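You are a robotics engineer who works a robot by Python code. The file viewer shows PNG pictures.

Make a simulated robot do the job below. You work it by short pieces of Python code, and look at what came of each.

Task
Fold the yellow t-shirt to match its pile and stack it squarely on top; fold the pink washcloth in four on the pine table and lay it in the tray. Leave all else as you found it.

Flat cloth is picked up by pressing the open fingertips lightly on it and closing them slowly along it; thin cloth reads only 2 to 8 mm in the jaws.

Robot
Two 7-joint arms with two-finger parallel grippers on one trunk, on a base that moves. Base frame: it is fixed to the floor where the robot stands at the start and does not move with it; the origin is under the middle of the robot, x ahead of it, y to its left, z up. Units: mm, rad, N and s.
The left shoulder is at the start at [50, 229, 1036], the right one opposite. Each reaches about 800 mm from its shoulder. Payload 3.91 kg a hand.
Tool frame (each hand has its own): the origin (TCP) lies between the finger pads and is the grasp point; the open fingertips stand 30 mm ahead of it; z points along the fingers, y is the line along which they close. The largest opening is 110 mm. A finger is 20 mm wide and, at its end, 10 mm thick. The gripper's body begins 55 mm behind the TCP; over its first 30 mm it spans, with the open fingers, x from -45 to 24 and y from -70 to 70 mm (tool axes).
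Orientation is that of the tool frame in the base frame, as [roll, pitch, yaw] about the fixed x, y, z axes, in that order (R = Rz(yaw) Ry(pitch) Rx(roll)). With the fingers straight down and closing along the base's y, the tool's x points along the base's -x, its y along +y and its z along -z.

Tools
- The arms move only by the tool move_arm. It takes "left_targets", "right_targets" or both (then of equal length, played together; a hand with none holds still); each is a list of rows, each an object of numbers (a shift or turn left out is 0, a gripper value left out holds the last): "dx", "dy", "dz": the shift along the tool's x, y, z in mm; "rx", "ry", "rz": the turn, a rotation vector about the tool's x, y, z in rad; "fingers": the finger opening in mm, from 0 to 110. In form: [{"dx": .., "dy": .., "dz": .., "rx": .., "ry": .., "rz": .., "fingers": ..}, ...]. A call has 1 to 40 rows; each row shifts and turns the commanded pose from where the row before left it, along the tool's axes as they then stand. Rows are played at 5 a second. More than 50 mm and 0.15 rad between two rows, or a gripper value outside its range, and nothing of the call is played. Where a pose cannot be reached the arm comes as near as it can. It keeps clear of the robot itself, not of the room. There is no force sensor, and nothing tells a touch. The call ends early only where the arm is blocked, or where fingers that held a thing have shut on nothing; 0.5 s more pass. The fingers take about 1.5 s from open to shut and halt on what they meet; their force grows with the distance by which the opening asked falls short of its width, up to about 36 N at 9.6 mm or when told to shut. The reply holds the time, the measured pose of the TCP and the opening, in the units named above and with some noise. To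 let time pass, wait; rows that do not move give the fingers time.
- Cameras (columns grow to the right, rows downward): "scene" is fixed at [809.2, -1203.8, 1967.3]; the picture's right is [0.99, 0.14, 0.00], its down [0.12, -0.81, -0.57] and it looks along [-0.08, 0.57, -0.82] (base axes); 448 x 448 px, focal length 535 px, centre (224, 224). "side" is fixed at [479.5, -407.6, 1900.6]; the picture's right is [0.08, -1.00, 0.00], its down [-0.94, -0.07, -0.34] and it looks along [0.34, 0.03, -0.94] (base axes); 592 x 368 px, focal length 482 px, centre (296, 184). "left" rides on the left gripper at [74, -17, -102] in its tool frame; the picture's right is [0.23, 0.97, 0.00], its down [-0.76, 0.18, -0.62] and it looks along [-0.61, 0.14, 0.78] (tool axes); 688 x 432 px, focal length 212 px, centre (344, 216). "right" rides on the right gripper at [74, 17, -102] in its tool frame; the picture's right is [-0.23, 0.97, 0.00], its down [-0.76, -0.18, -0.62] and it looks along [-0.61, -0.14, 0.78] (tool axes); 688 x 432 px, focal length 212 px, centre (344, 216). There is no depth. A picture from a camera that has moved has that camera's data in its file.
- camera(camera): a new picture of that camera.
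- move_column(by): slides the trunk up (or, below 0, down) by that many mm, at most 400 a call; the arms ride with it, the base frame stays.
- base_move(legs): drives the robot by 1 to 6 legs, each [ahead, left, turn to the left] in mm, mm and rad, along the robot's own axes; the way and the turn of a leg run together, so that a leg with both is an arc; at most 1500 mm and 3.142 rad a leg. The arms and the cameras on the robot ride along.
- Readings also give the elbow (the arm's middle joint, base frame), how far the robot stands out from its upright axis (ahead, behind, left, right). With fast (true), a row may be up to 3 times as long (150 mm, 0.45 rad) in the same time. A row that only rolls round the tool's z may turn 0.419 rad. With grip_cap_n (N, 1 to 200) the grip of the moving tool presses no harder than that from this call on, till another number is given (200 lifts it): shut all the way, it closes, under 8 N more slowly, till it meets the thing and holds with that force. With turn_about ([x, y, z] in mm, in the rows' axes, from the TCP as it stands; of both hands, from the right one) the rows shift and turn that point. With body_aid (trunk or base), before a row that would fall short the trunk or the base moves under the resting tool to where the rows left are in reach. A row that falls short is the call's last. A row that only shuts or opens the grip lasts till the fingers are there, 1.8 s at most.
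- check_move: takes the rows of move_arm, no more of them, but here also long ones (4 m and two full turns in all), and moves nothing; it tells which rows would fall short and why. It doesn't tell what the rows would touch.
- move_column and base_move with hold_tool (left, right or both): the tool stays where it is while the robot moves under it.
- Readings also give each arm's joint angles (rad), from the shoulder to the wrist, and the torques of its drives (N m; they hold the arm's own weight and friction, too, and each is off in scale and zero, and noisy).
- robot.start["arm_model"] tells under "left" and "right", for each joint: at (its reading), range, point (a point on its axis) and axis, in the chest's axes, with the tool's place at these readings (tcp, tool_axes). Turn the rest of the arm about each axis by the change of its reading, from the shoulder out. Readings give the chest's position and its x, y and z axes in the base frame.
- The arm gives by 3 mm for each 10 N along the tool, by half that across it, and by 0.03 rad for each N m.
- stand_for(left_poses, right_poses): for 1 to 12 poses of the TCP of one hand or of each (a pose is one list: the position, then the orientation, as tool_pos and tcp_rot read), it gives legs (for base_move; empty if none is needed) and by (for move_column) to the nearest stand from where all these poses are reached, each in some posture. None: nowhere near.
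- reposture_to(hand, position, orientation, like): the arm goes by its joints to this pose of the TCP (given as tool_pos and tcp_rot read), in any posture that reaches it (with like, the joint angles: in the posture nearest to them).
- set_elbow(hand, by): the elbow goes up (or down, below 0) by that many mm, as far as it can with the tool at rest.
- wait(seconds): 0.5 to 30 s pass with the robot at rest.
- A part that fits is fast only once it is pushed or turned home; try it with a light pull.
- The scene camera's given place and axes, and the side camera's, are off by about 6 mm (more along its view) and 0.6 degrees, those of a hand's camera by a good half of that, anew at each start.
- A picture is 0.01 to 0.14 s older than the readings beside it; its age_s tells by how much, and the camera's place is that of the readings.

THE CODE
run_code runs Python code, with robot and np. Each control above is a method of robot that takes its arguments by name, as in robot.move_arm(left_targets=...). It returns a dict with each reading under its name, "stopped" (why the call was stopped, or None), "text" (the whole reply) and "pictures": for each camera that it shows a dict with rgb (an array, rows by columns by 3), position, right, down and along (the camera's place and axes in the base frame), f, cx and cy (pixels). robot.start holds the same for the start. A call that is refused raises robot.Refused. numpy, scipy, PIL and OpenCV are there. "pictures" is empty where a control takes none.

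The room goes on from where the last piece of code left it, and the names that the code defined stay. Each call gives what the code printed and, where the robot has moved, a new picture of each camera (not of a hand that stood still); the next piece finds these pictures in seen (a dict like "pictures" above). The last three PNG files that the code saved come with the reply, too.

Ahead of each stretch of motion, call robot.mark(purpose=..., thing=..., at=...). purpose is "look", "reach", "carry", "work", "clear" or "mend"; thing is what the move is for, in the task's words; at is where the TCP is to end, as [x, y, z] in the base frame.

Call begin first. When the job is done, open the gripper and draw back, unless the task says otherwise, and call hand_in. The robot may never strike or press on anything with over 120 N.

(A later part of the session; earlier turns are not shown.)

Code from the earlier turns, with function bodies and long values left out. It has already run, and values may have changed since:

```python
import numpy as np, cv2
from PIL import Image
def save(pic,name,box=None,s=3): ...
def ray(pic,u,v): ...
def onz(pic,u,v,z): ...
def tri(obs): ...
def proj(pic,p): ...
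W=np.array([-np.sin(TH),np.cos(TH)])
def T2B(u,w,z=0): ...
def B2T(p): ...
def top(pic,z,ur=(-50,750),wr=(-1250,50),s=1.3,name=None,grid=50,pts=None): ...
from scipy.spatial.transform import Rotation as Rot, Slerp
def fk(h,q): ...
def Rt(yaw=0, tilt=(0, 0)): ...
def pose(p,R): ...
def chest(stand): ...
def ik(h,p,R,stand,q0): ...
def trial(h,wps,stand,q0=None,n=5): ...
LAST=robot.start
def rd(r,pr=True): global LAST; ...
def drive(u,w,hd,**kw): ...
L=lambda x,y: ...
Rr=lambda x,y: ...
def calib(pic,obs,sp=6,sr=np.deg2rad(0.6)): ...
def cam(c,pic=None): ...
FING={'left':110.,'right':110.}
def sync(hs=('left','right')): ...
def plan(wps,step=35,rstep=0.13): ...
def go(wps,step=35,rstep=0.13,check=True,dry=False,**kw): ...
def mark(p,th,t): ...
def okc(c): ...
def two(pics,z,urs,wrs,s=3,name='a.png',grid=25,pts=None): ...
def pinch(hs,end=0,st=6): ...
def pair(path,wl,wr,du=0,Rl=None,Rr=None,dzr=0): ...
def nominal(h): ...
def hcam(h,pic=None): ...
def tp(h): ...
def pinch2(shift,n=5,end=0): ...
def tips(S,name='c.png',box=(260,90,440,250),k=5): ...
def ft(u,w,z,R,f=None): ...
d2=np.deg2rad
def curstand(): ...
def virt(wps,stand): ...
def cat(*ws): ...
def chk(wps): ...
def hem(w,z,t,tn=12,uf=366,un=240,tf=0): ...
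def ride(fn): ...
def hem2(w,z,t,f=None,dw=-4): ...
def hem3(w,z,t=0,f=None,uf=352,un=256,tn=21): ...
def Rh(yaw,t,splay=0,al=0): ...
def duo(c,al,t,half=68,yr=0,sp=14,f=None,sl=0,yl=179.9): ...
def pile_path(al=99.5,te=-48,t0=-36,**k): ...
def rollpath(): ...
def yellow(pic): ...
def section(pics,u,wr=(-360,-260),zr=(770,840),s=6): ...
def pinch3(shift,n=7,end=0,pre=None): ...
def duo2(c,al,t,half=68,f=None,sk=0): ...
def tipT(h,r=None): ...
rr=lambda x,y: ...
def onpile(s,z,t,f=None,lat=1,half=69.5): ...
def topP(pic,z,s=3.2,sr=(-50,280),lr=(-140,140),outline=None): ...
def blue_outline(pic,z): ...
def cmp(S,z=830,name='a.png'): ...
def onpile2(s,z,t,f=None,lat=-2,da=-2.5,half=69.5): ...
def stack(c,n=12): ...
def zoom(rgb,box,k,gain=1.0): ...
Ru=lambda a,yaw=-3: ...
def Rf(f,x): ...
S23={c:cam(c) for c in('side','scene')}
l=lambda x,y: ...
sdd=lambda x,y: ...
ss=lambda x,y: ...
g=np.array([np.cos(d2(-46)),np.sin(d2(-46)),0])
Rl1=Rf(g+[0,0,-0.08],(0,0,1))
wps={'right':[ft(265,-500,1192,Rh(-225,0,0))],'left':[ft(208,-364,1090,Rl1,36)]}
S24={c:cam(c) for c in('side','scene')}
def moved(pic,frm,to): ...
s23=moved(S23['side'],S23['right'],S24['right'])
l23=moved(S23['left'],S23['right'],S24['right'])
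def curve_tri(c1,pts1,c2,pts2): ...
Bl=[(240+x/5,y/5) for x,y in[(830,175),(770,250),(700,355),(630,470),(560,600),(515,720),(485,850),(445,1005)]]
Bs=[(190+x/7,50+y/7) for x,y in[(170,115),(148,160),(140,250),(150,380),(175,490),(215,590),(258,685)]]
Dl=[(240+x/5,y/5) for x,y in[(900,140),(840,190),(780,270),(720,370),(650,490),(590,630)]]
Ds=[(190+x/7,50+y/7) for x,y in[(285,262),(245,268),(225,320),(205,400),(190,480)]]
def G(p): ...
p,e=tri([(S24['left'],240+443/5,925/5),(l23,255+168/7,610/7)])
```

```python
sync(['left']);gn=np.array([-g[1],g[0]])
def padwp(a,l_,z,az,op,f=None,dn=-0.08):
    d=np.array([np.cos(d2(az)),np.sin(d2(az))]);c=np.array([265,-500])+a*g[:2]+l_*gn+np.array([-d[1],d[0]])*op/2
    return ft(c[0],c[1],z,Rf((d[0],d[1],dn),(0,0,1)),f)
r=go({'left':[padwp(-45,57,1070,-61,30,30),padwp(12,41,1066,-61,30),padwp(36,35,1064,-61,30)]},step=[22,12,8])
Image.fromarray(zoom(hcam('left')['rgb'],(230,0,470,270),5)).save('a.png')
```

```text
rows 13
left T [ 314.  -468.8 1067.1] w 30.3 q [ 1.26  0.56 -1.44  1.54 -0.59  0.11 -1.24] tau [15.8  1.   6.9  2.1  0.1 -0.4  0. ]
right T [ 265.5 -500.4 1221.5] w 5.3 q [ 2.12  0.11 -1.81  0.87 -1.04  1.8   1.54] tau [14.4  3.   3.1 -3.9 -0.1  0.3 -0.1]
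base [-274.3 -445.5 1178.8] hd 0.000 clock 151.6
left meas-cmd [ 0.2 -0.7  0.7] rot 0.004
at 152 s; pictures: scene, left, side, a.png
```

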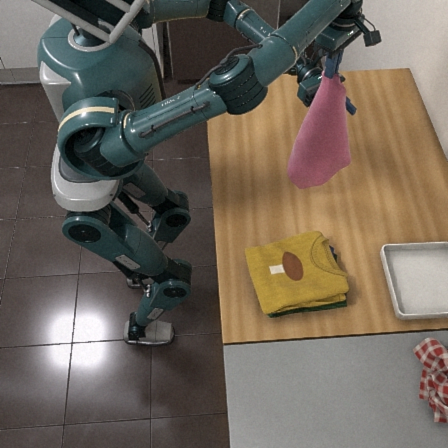

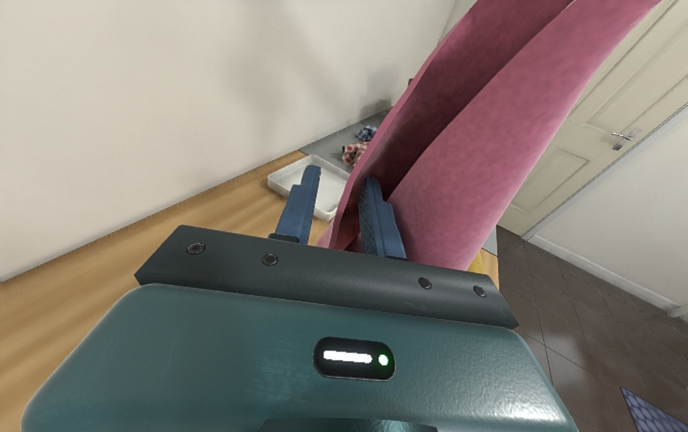

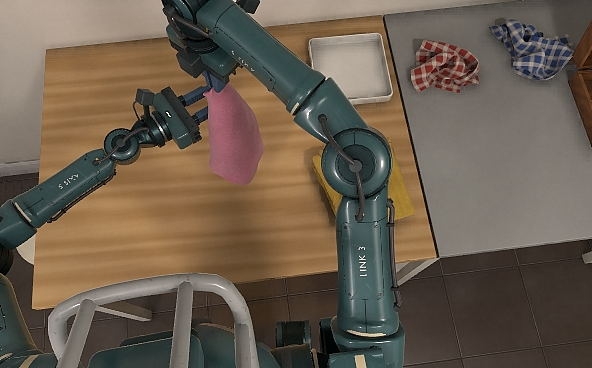

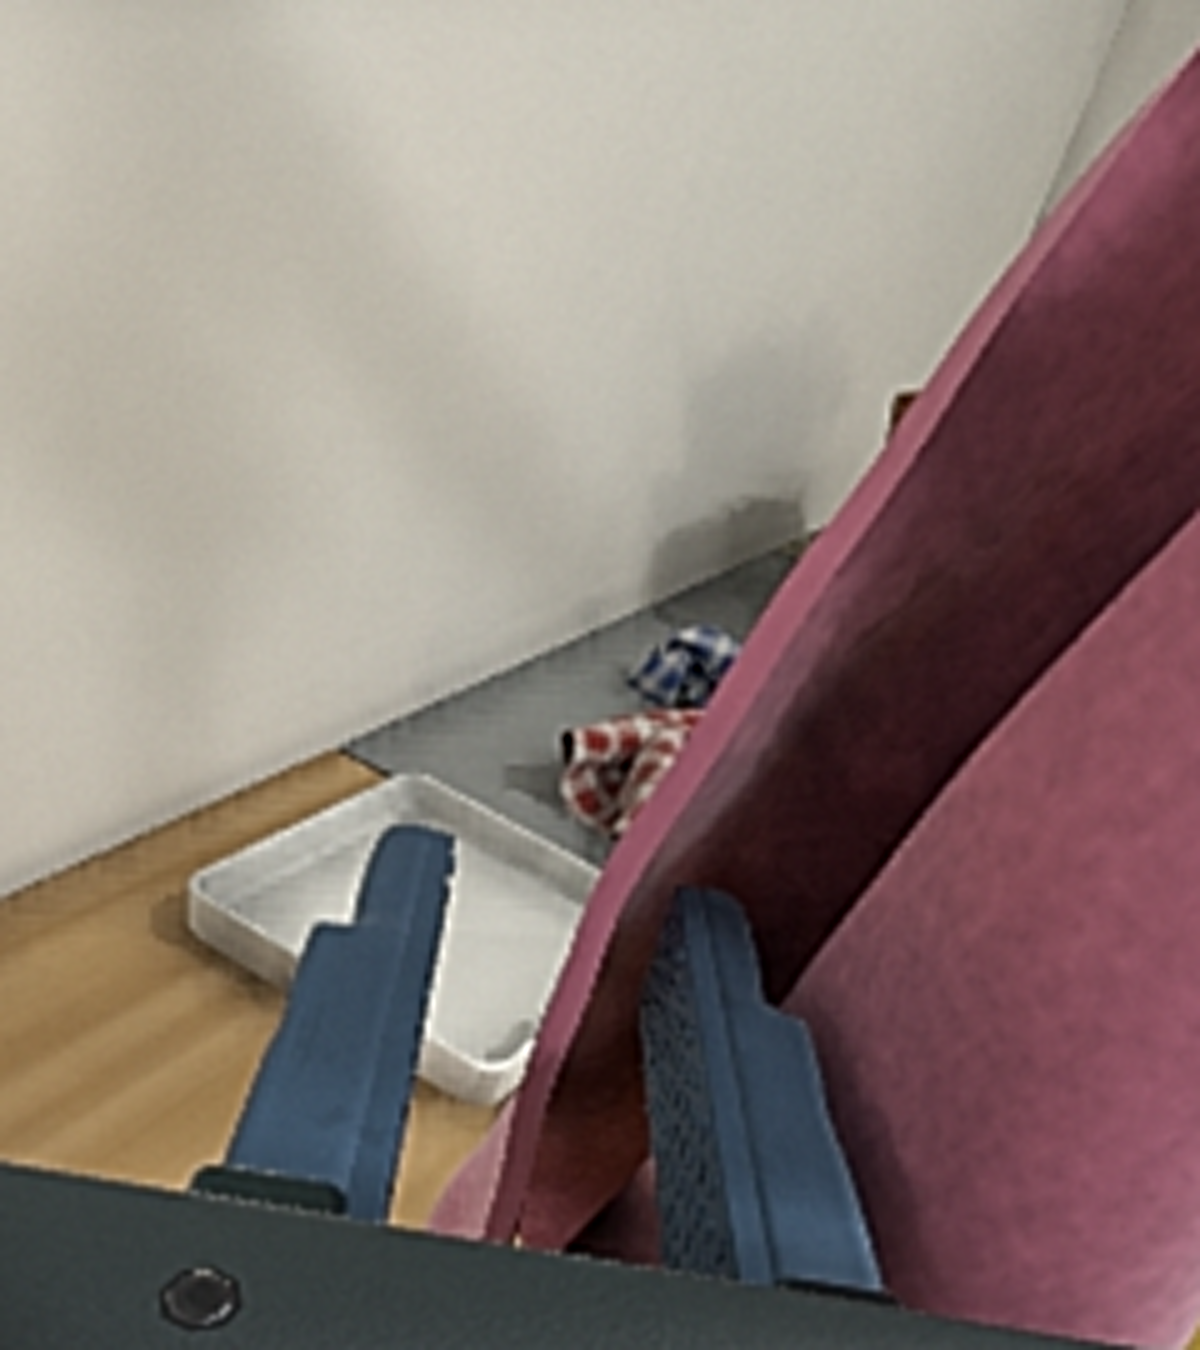

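```python
r=go({'left':[padwp(28,42,1025,-58,30),padwp(12,47,984,-55,30)]},step=[10,10])
S25={c:cam(c) for c in('side','scene')};S25['left']=hcam('left')
Image.fromarray(zoom(S25['left']['rgb'],(230,0,470,270),5)).save('a.png')
Image.fromarray(np.hstack([zoom(S25['side']['rgb'],(170,55,280,185),7,1.2),zoom(S25['scene']['rgb'],(280,65,370,195),7)])).save('b.png')
```

```text
rows 9
left T [ 302.4 -443.   987.4] w 30.3 q [ 0.97  0.58 -1.28  1.56 -0.7   0.05 -1.36] tau [13.9  1.3  6.7  3.6 -0.  -0.1 -0. ]
right T [ 265.4 -500.3 1221.5] w 5.3 q [ 2.12  0.11 -1.81  0.87 -1.04  1.8   1.54] tau [14.3  3.   3.1 -4.  -0.2  0.2 -0.2]
base [-274.3 -445.5 1178.8] hd 0.000 clock 155.4
left meas-cmd [ 0.1 -0.1  1. ] rot 0.007
at 156 s; pictures: scene, left, side, a.png, b.png
```

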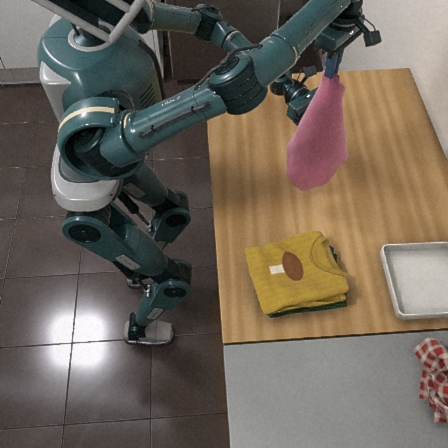

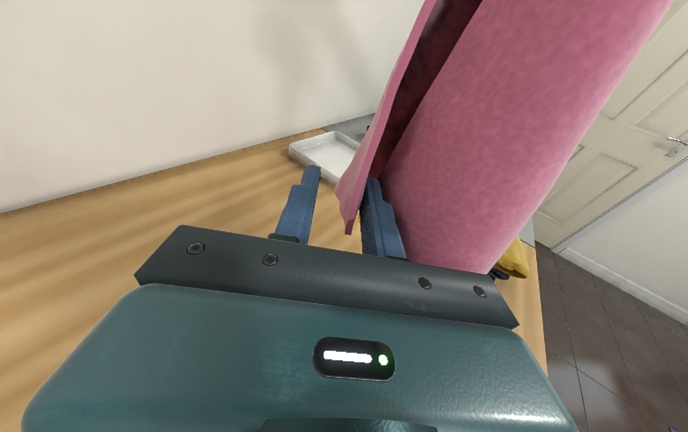

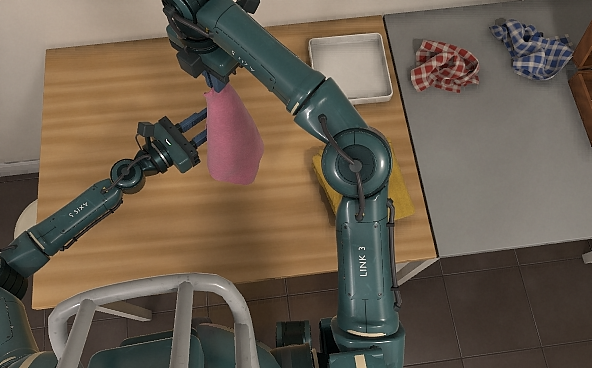

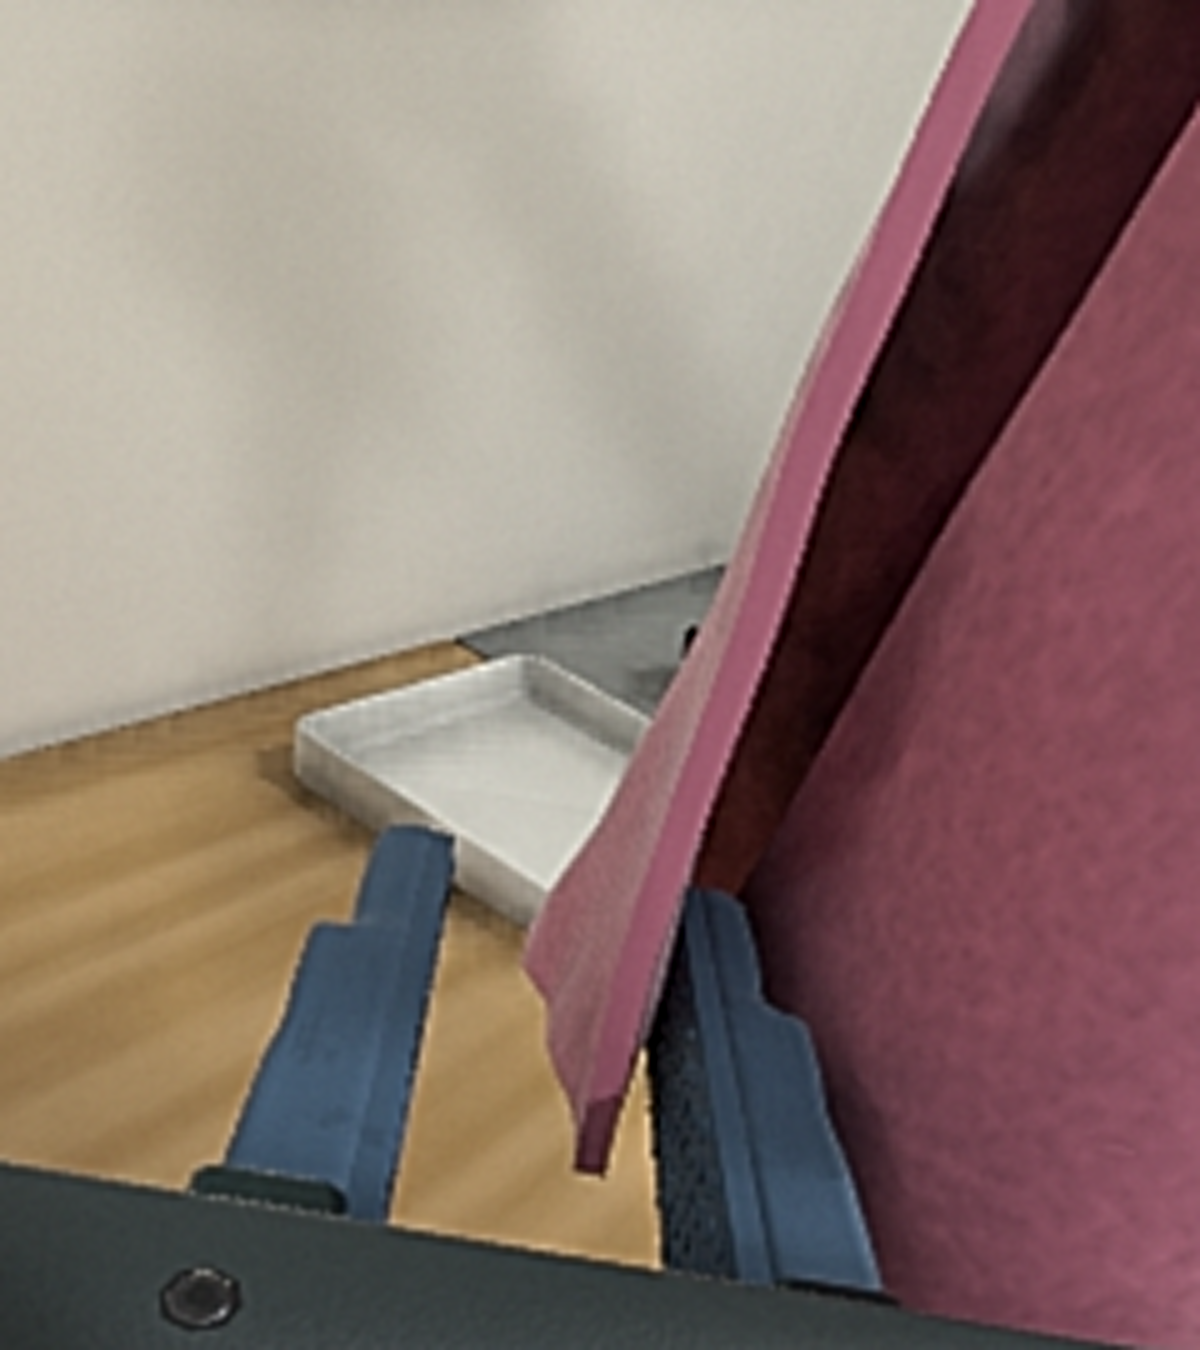

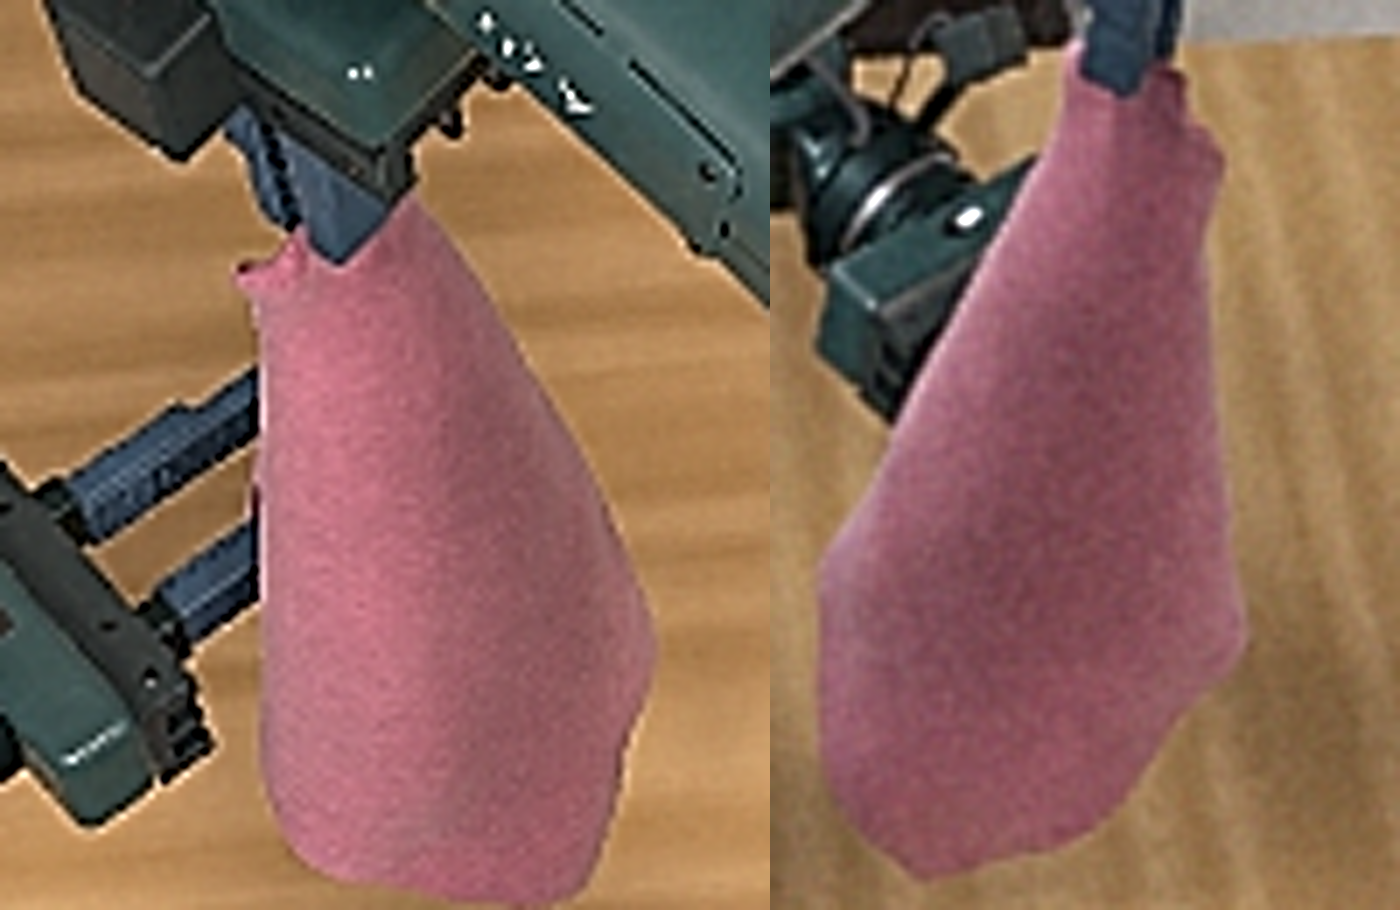

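```python
Rm=Rot.from_euler('xyz',LAST['left_tcp_rot']).as_matrix();pm=np.array(LAST['left_tool_pos'])
o,d=ray(S25['left'],348,234);o=Rm.T@(o-pm);d=Rm.T@d
for x in(0,-5,-10,-15,-20,-25):
    q=o+d*(x-o[0])/d[0];print(q,B2T(pm+Rm@q),G(pm+Rm@q))
o,d=ray(S25['left'],350,219.5);o=Rm.T@(o-pm);d=Rm.T@d
for x in(5,0,-5,-10,-15):print(o+d*(x-o[0])/d[0])
```

```text
[  0.    4.3 -20.9] [ 287.  -428.3  989. ] [-36.3  65.6 989. ]
[ -5.    5.6 -15.5] [ 288.8 -433.2  983.6] [-31.5  63.5 983.6]
[-10.    6.9 -10. ] [ 290.5 -438.1  978.2] [-26.8  61.3 978.2]
[-15.    8.3  -4.6] [ 292.3 -443.   972.8] [-22.   59.2 972.8]
[-20.    9.6   0.8] [ 294.1 -447.9  967.4] [-17.3  57.1 967.4]
[-25.   10.9   6.3] [ 295.8 -452.8  962. ] [-12.5  54.9 962. ]
[  5.    4.2 -14.8]
[ 0.   5.7 -8.6]
[-5.   7.1 -2.3]
[-10.    8.5   4. ]
[-15.    9.9  10.3]
at 156 s; pictures: none, as the robot has not moved
```

```python
r=go({'left':[padwp(8,44,981,-55,30,16),padwp(8,41,981,-55,30,0)]},step=[2.5,0.6])
Image.fromarray(zoom(hcam('left')['rgb'],(230,60,470,270),5)).save('a.png')
print(np.linalg.norm(T2B(*tipT('left'))-T2B(*tipT('right'))))
```

```text
rows 8
left T [ 295.  -444.2  983.7] w 3.1 q [ 0.96  0.59 -1.3   1.59 -0.7   0.01 -1.36] tau [14.4  0.8  6.5  3.9 -0.  -0.2  0. ]
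right T [ 265.4 -500.3 1221.5] w 5.3 q [ 2.12  0.11 -1.81  0.87 -1.04  1.8   1.54] tau [14.5  3.   3.2 -3.8 -0.1  0.2 -0.1]
base [-274.3 -445.5 1178.8] hd 0.000 clock 158.1
left meas-cmd [-0.2 -0.   0.3] rot 0.006
217.64581152834768
at 158 s; pictures: scene, left, side, a.png
```

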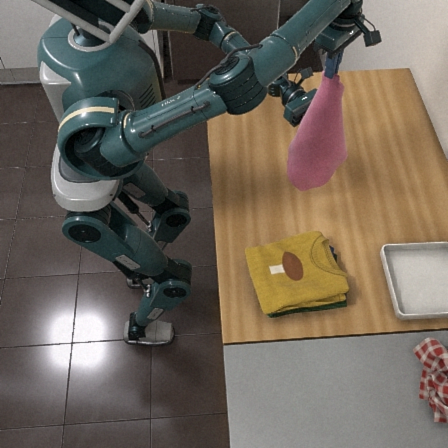

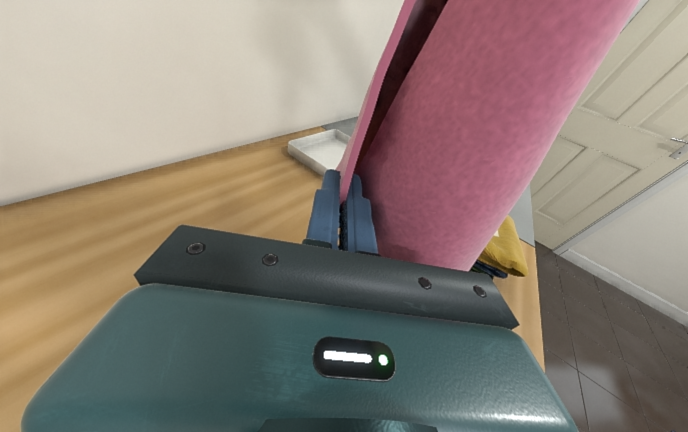

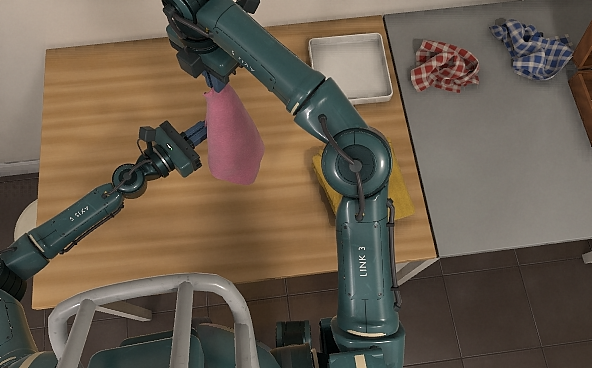

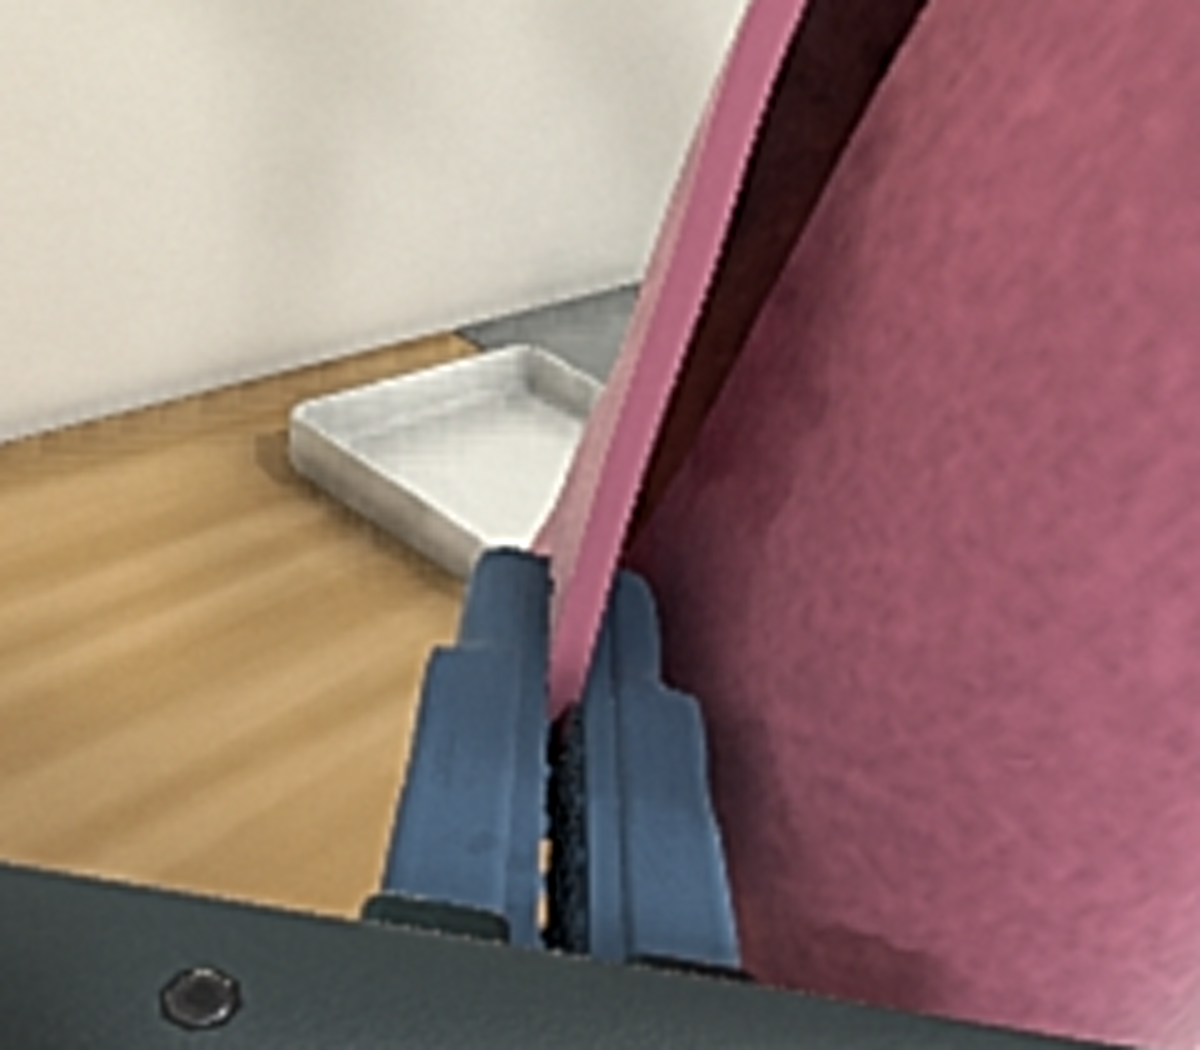

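```python
sync()
wps={'right':[ft(263,-510,1188,Rh(-185,0,0)),ft(245,-535,1165,Rh(-135,10,0)),ft(200,-552,1118,Rh(-100,24,0)),ft(160,-556,1088,Rh(-90,30,0))],
     'left':[ft(302,-420,1000,Rf((0.42,-0.88,-0.3),(0,0,1))),ft(262,-356,1050,Rf((0.15,-0.7,-0.7),(0,-0.7,0.7))),ft(203,-334,1092,Rf((0,-0.25,-1),(0,-1,0))),ft(160,-330,1088,Rh(90,-5,0))]}
mark('work','pink washcloth',(160,-330,1118))
r=go(wps,step=20,rstep=0.1)
```

```text
rows 25
left T [ 160.8 -326.8 1117.9] w 2.9 q [ 2.26  0.56 -2.05  1.77 -0.97  1.33 -0.56] tau [13.1 -0.9  5.7 -1.9  0.  -0.1 -0.1]
right T [ 159.7 -570.8 1113.9] w 5.1 q [ 1.7   0.89 -1.42  1.86 -1.14  1.35 -0.56] tau [10.8  0.4  5.1 -2.4  0.2 -0.1 -0.1]
base [-274.3 -445.4 1179.2] hd 0.000 clock 164.1
right meas-cmd [-0.3  0.2 -0.1] rot 0.008
left meas-cmd [0.8 0.6 0. ] rot 0.006
at 164 s; pictures: scene, right, left, side
```

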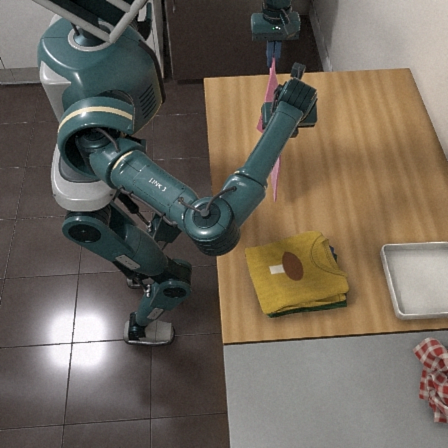

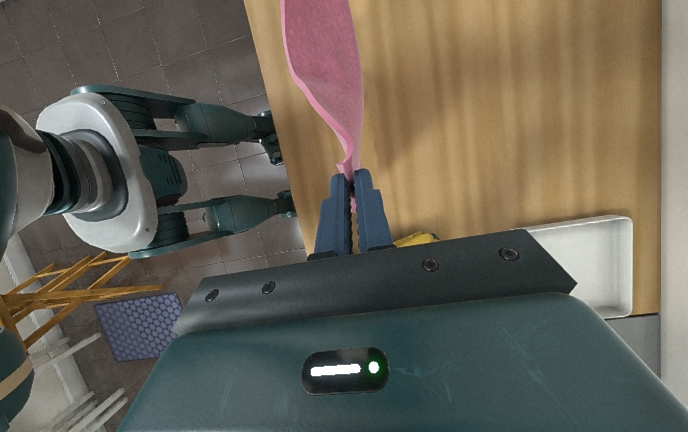

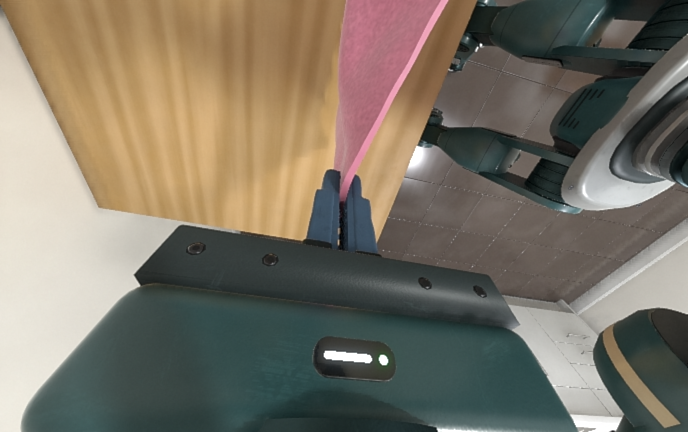

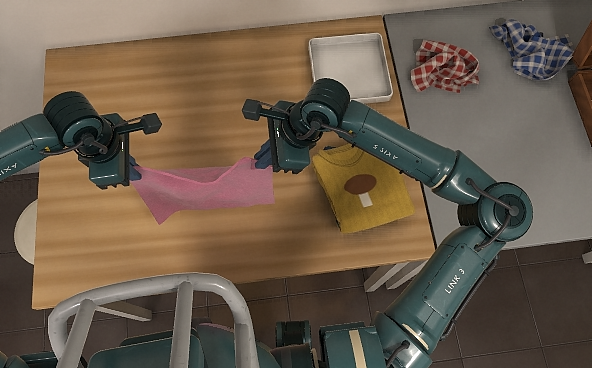

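```python
S26={c:cam(c) for c in('side','scene')}
Image.fromarray(zoom(S26['side']['rgb'],(115,140,295,235),9,1.2)).save('a.png')
Image.fromarray(zoom(S26['scene']['rgb'],(240,40,320,210),6)).save('b.png')
print(tipT('left'),tipT('right'),proj(S26['side'],T2B(*tipT('left'))),proj(S26['side'],T2B(*tipT('right'))))
for nm,uv in(('BL',(159.5,224.5)),('BR',(274.5,203.5))):
    for z in(810,830,850):print(nm,B2T(onz(S26['side'],*uv,z)),proj(S26['scene'],onz(S26['side'],*uv,z)))
```

```text
[ 160.9 -329.3 1088. ] [ 159.9 -555.9 1087.9] [135.7 174.7] [262.4 161.3]
BL [ 145.3 -297.   810. ] [259.4 134.5]
BL [ 139.4 -302.2  830. ] [257.9 131. ]
BL [ 133.6 -307.4  850. ] [256.3 127.5]
BR [ 164.2 -566.4  810. ] [276.5 207.1]
BR [ 158.1 -566.6  830. ] [274.7 202.8]
BR [ 151.9 -566.8  850. ] [272.9 198.3]
at 167 s; pictures: a.png, b.png
```

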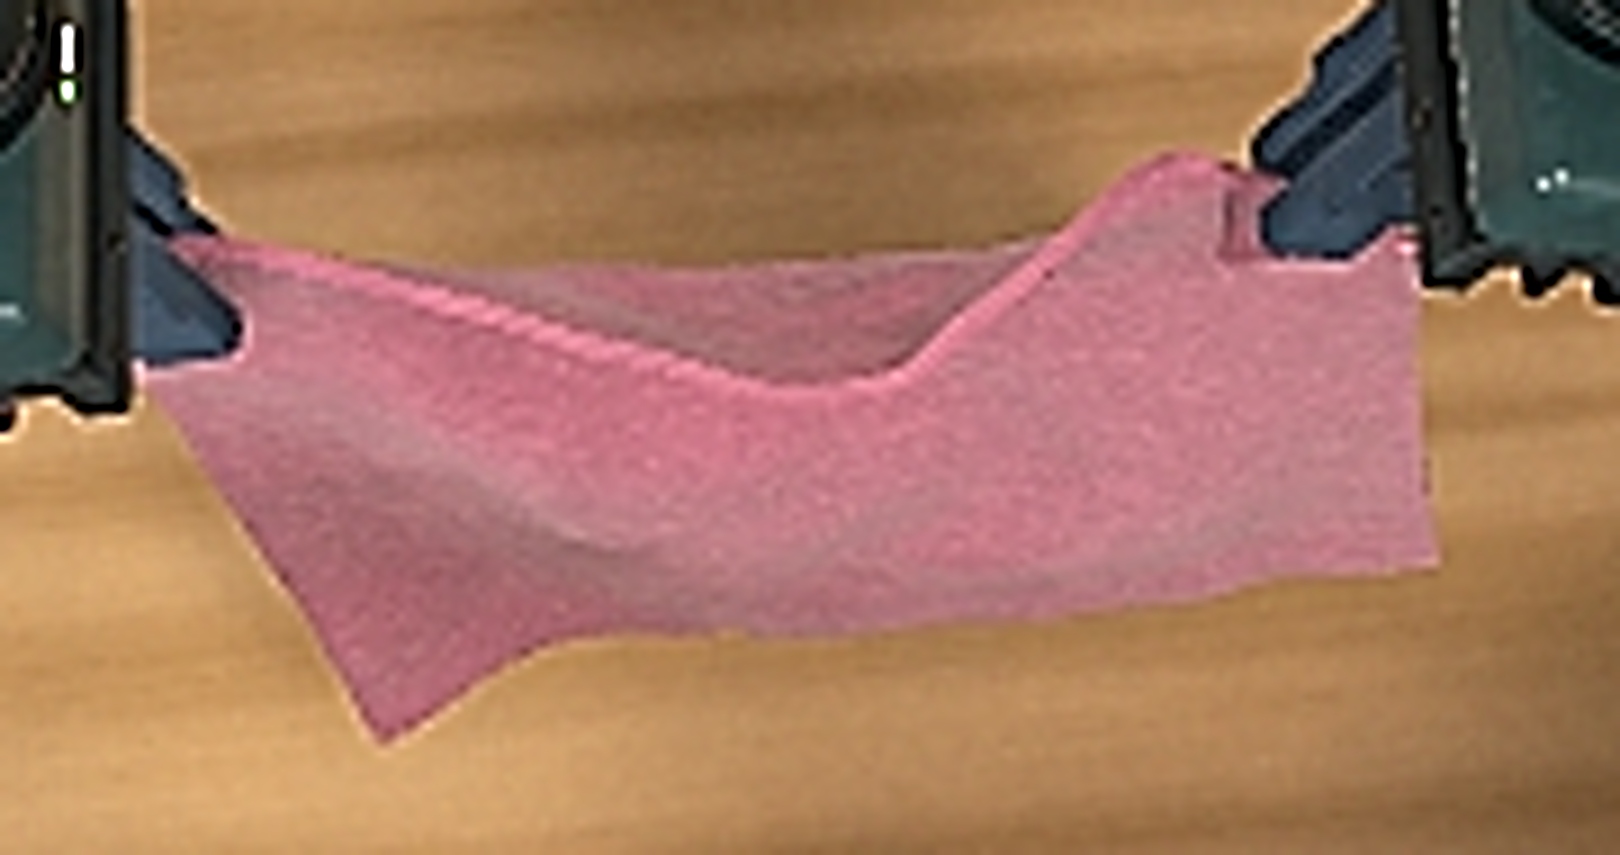

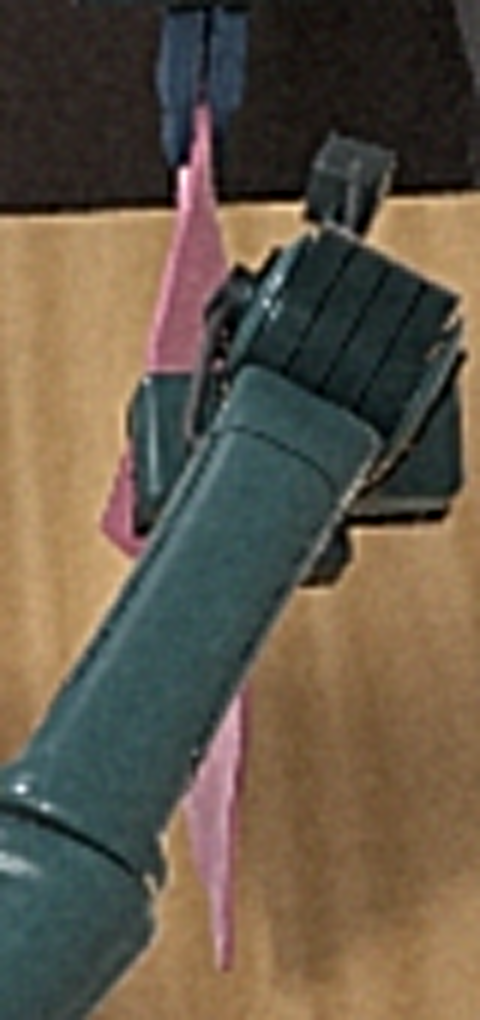

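```python
def RW(h,fw):
    """hand holding a top corner; fw: lean of the fingers away from the robot (degrees)"""
    R0=Rh(90,-3,0) if h=='left' else Rh(-90,30,0)
    return Rot.from_rotvec(np.r_[W,0]*(-d2(fw))).as_matrix()@R0
def wc(u,z,fw,wl=-295,wr=-530,f=None,du=0): return {'left':[ft(u+du,wl,z,RW('left',fw),f)],'right':[ft(u-du,wr,z,RW('right',fw),f)]}
print(B2T(T2B(0,0,0)+RW('left',30)[:,2]*100))
mark('work','pink washcloth',(172,-295,835))
r=go(cat(wc(146,1052,0),wc(160,1030,0),wc(235,962,0),wc(306,902,0),wc(292,897,8),wc(245,878,18),wc(205,845,28)),step=[18,10,18,18,10,16,14],rstep=0.08)
```

```text
[ 49.9  -5.2 -86.5]
rows 26
left T [ 192.1 -293.2  872. ] w 2.9 q [ 1.67  0.67 -2.18  2.   -2.31  0.95  0.07] tau [12.6 -0.5  5.6  0.9 -0.4 -0.1 -0. ]
right T [ 192.6 -545.5  868.4] w 5.1 q [ 1.22  0.85 -1.7   1.94 -2.23  0.64 -0.38] tau [11.   2.1  5.3  0.7 -0.2 -0.3 -0.2]
base [-274.3 -445.5 1179. ] hd 0.000 clock 173.0
left meas-cmd [1.2 0.2 0.5] rot 0.005
right meas-cmd [-0.2 -0.5  0.5] rot 0.003
at 173 s; pictures: scene, right, left, side
```

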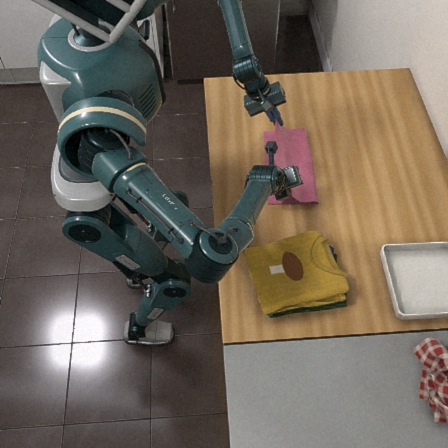

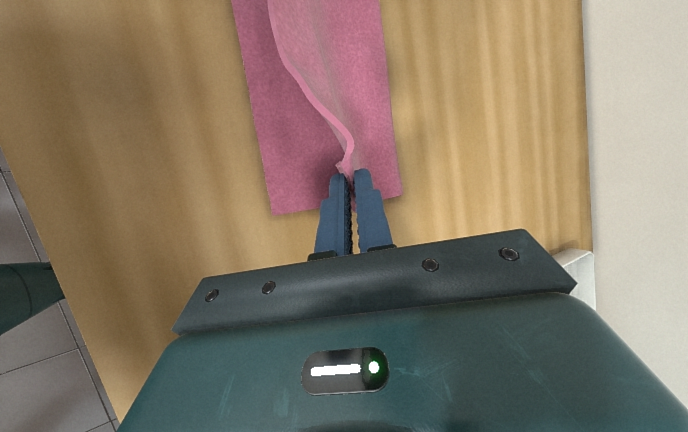

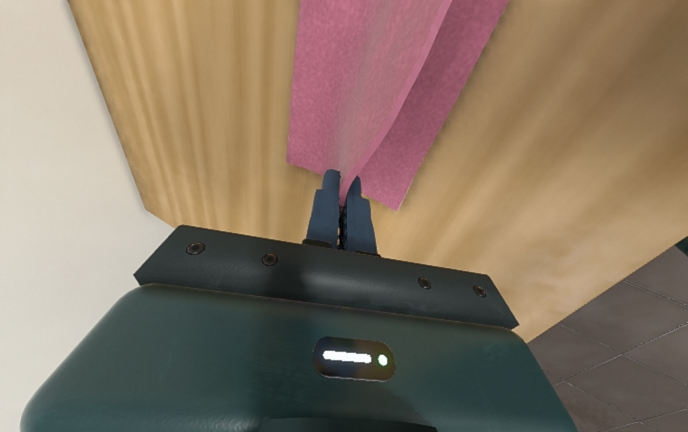

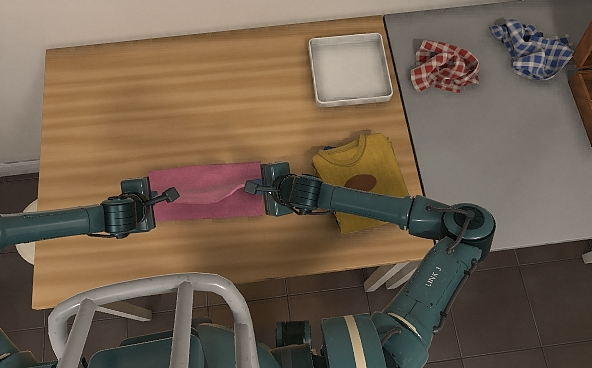

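```python
S27=dict(seen);cl=hcam('left',S27['left']);cr=hcam('right',S27['right'])
two([cl,cr],786,[(110,330)]*2,[(-420,-240),(-600,-420)],s=4.5,name='a.png')
_=top(cam('side',S27['side']),787,ur=(110,330),wr=(-600,-240),s=4.5,name='b.png',grid=25)
tips(S27,'c.png',box=(260,90,440,250),k=5)
```

```text
at 173 s; pictures: a.png, b.png, c.png
```

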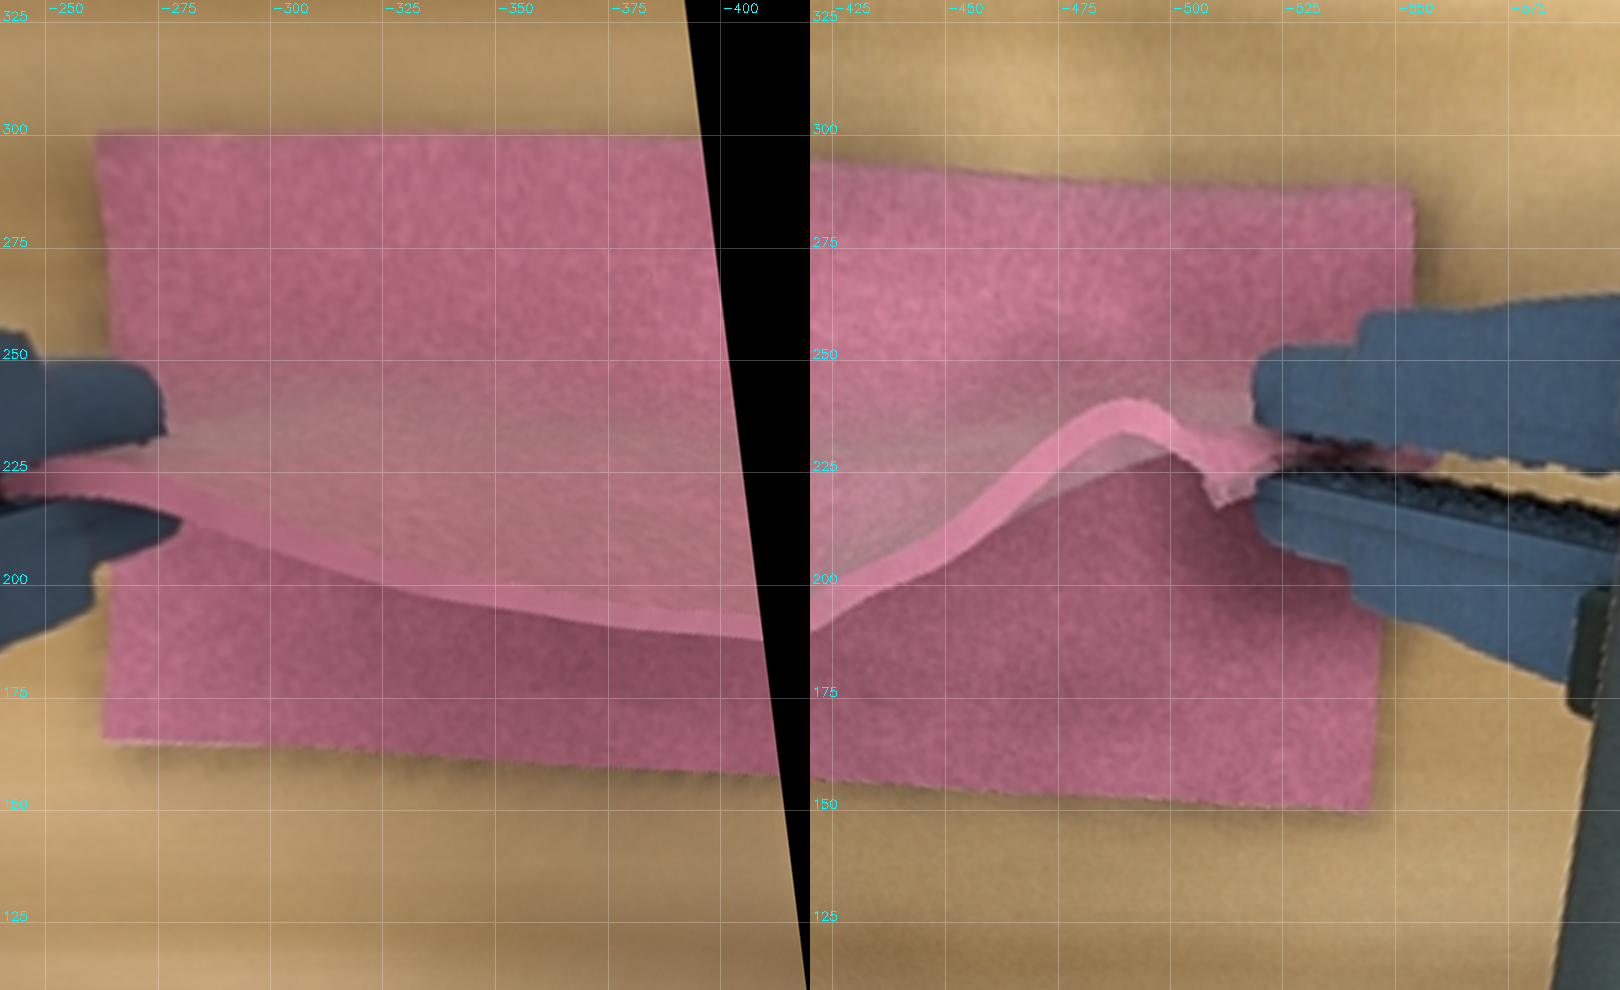

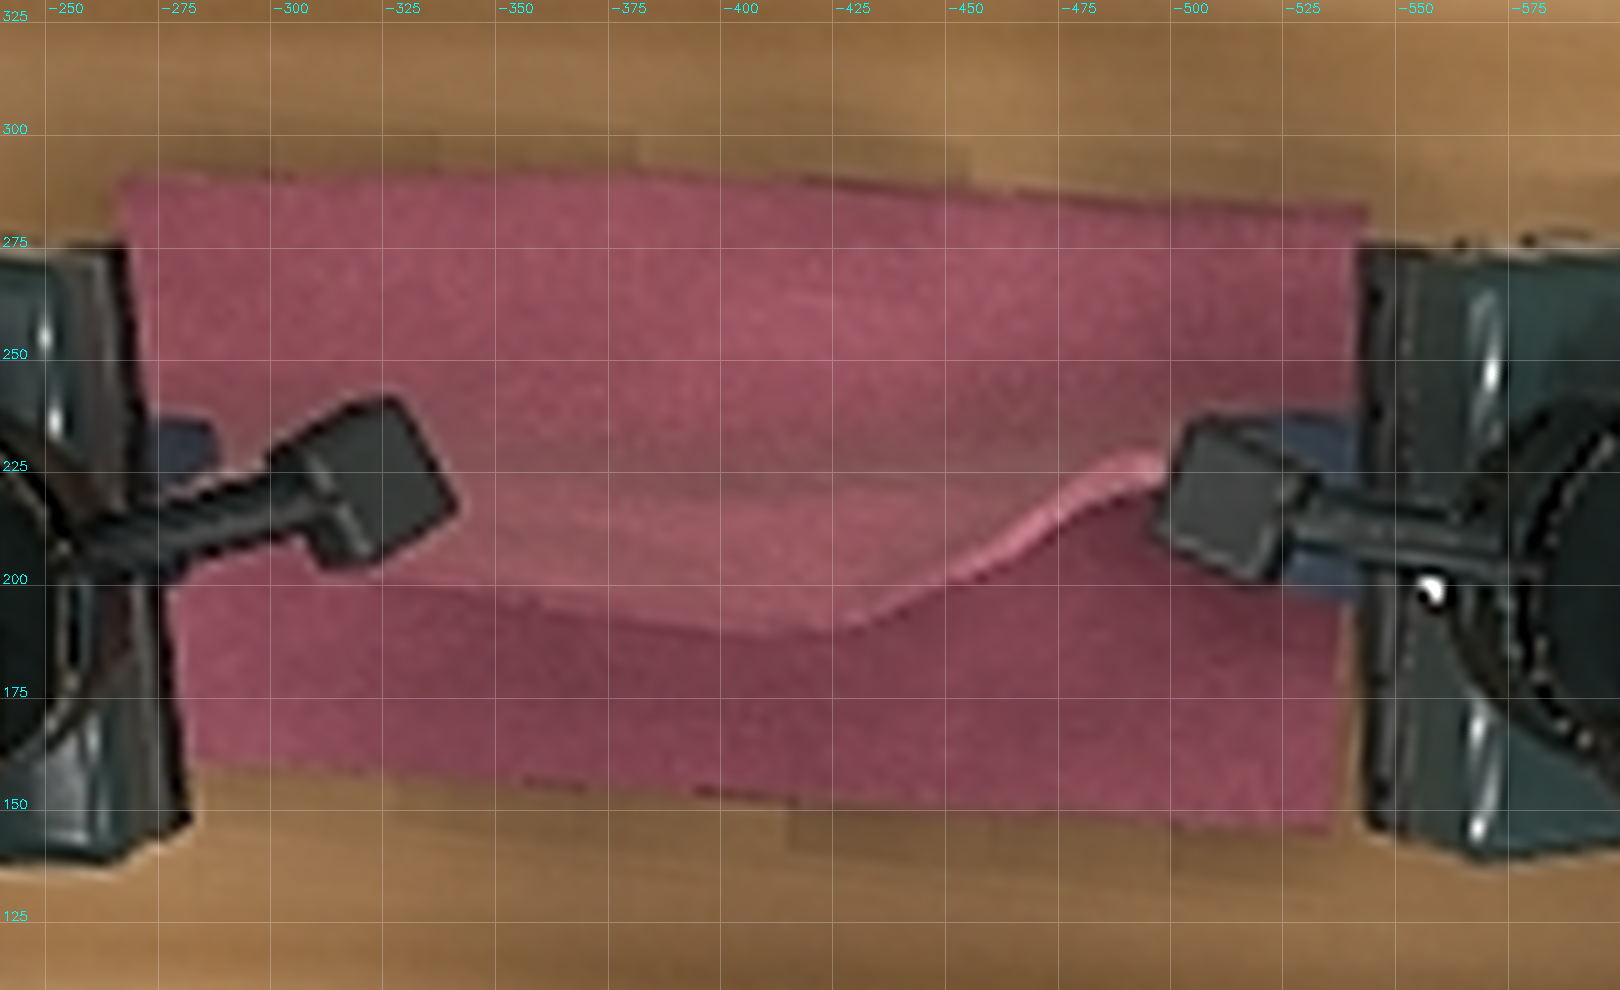

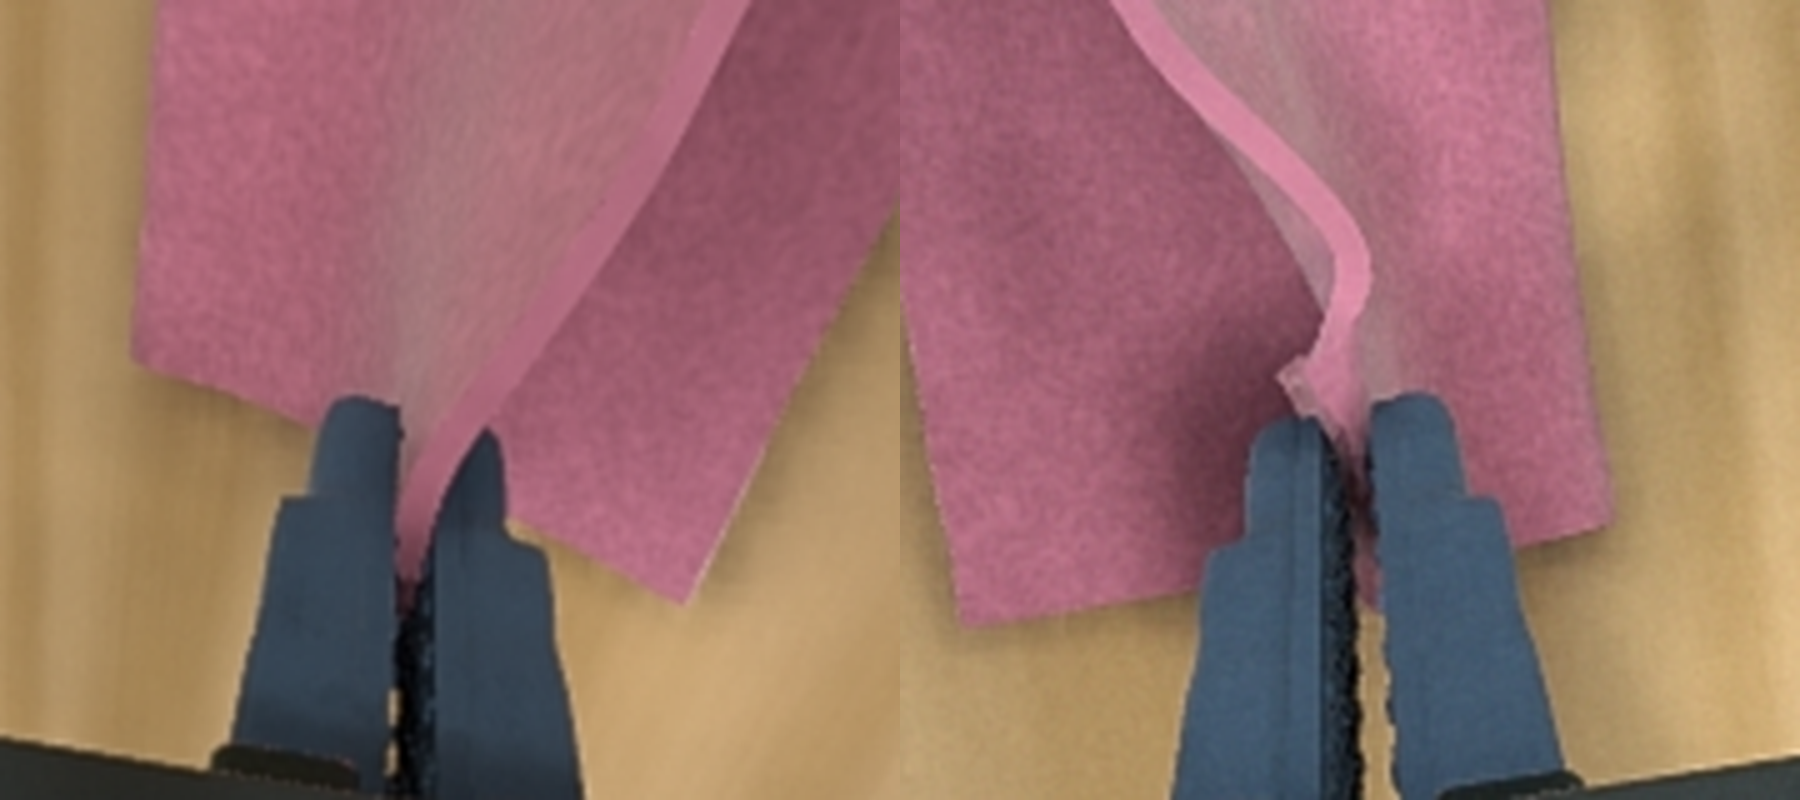

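```python
import inspect
print(tipT('left'),tipT('right'),FING)
L=hcam('left');Rr=hcam('right');S=cam('side')
from PIL import Image
Image.fromarray(np.vstack([L['rgb'],Rr['rgb']])).save('a.png')
Image.fromarray(S['rgb']).resize((1184,736),Image.LANCZOS).save('b.png')
```

```text
[ 206.1 -294.9  845.5] [ 204.8 -530.6  845.4] {'left': np.float64(0.0), 'right': 0.0}
at 173 s; pictures: a.png, b.png
```

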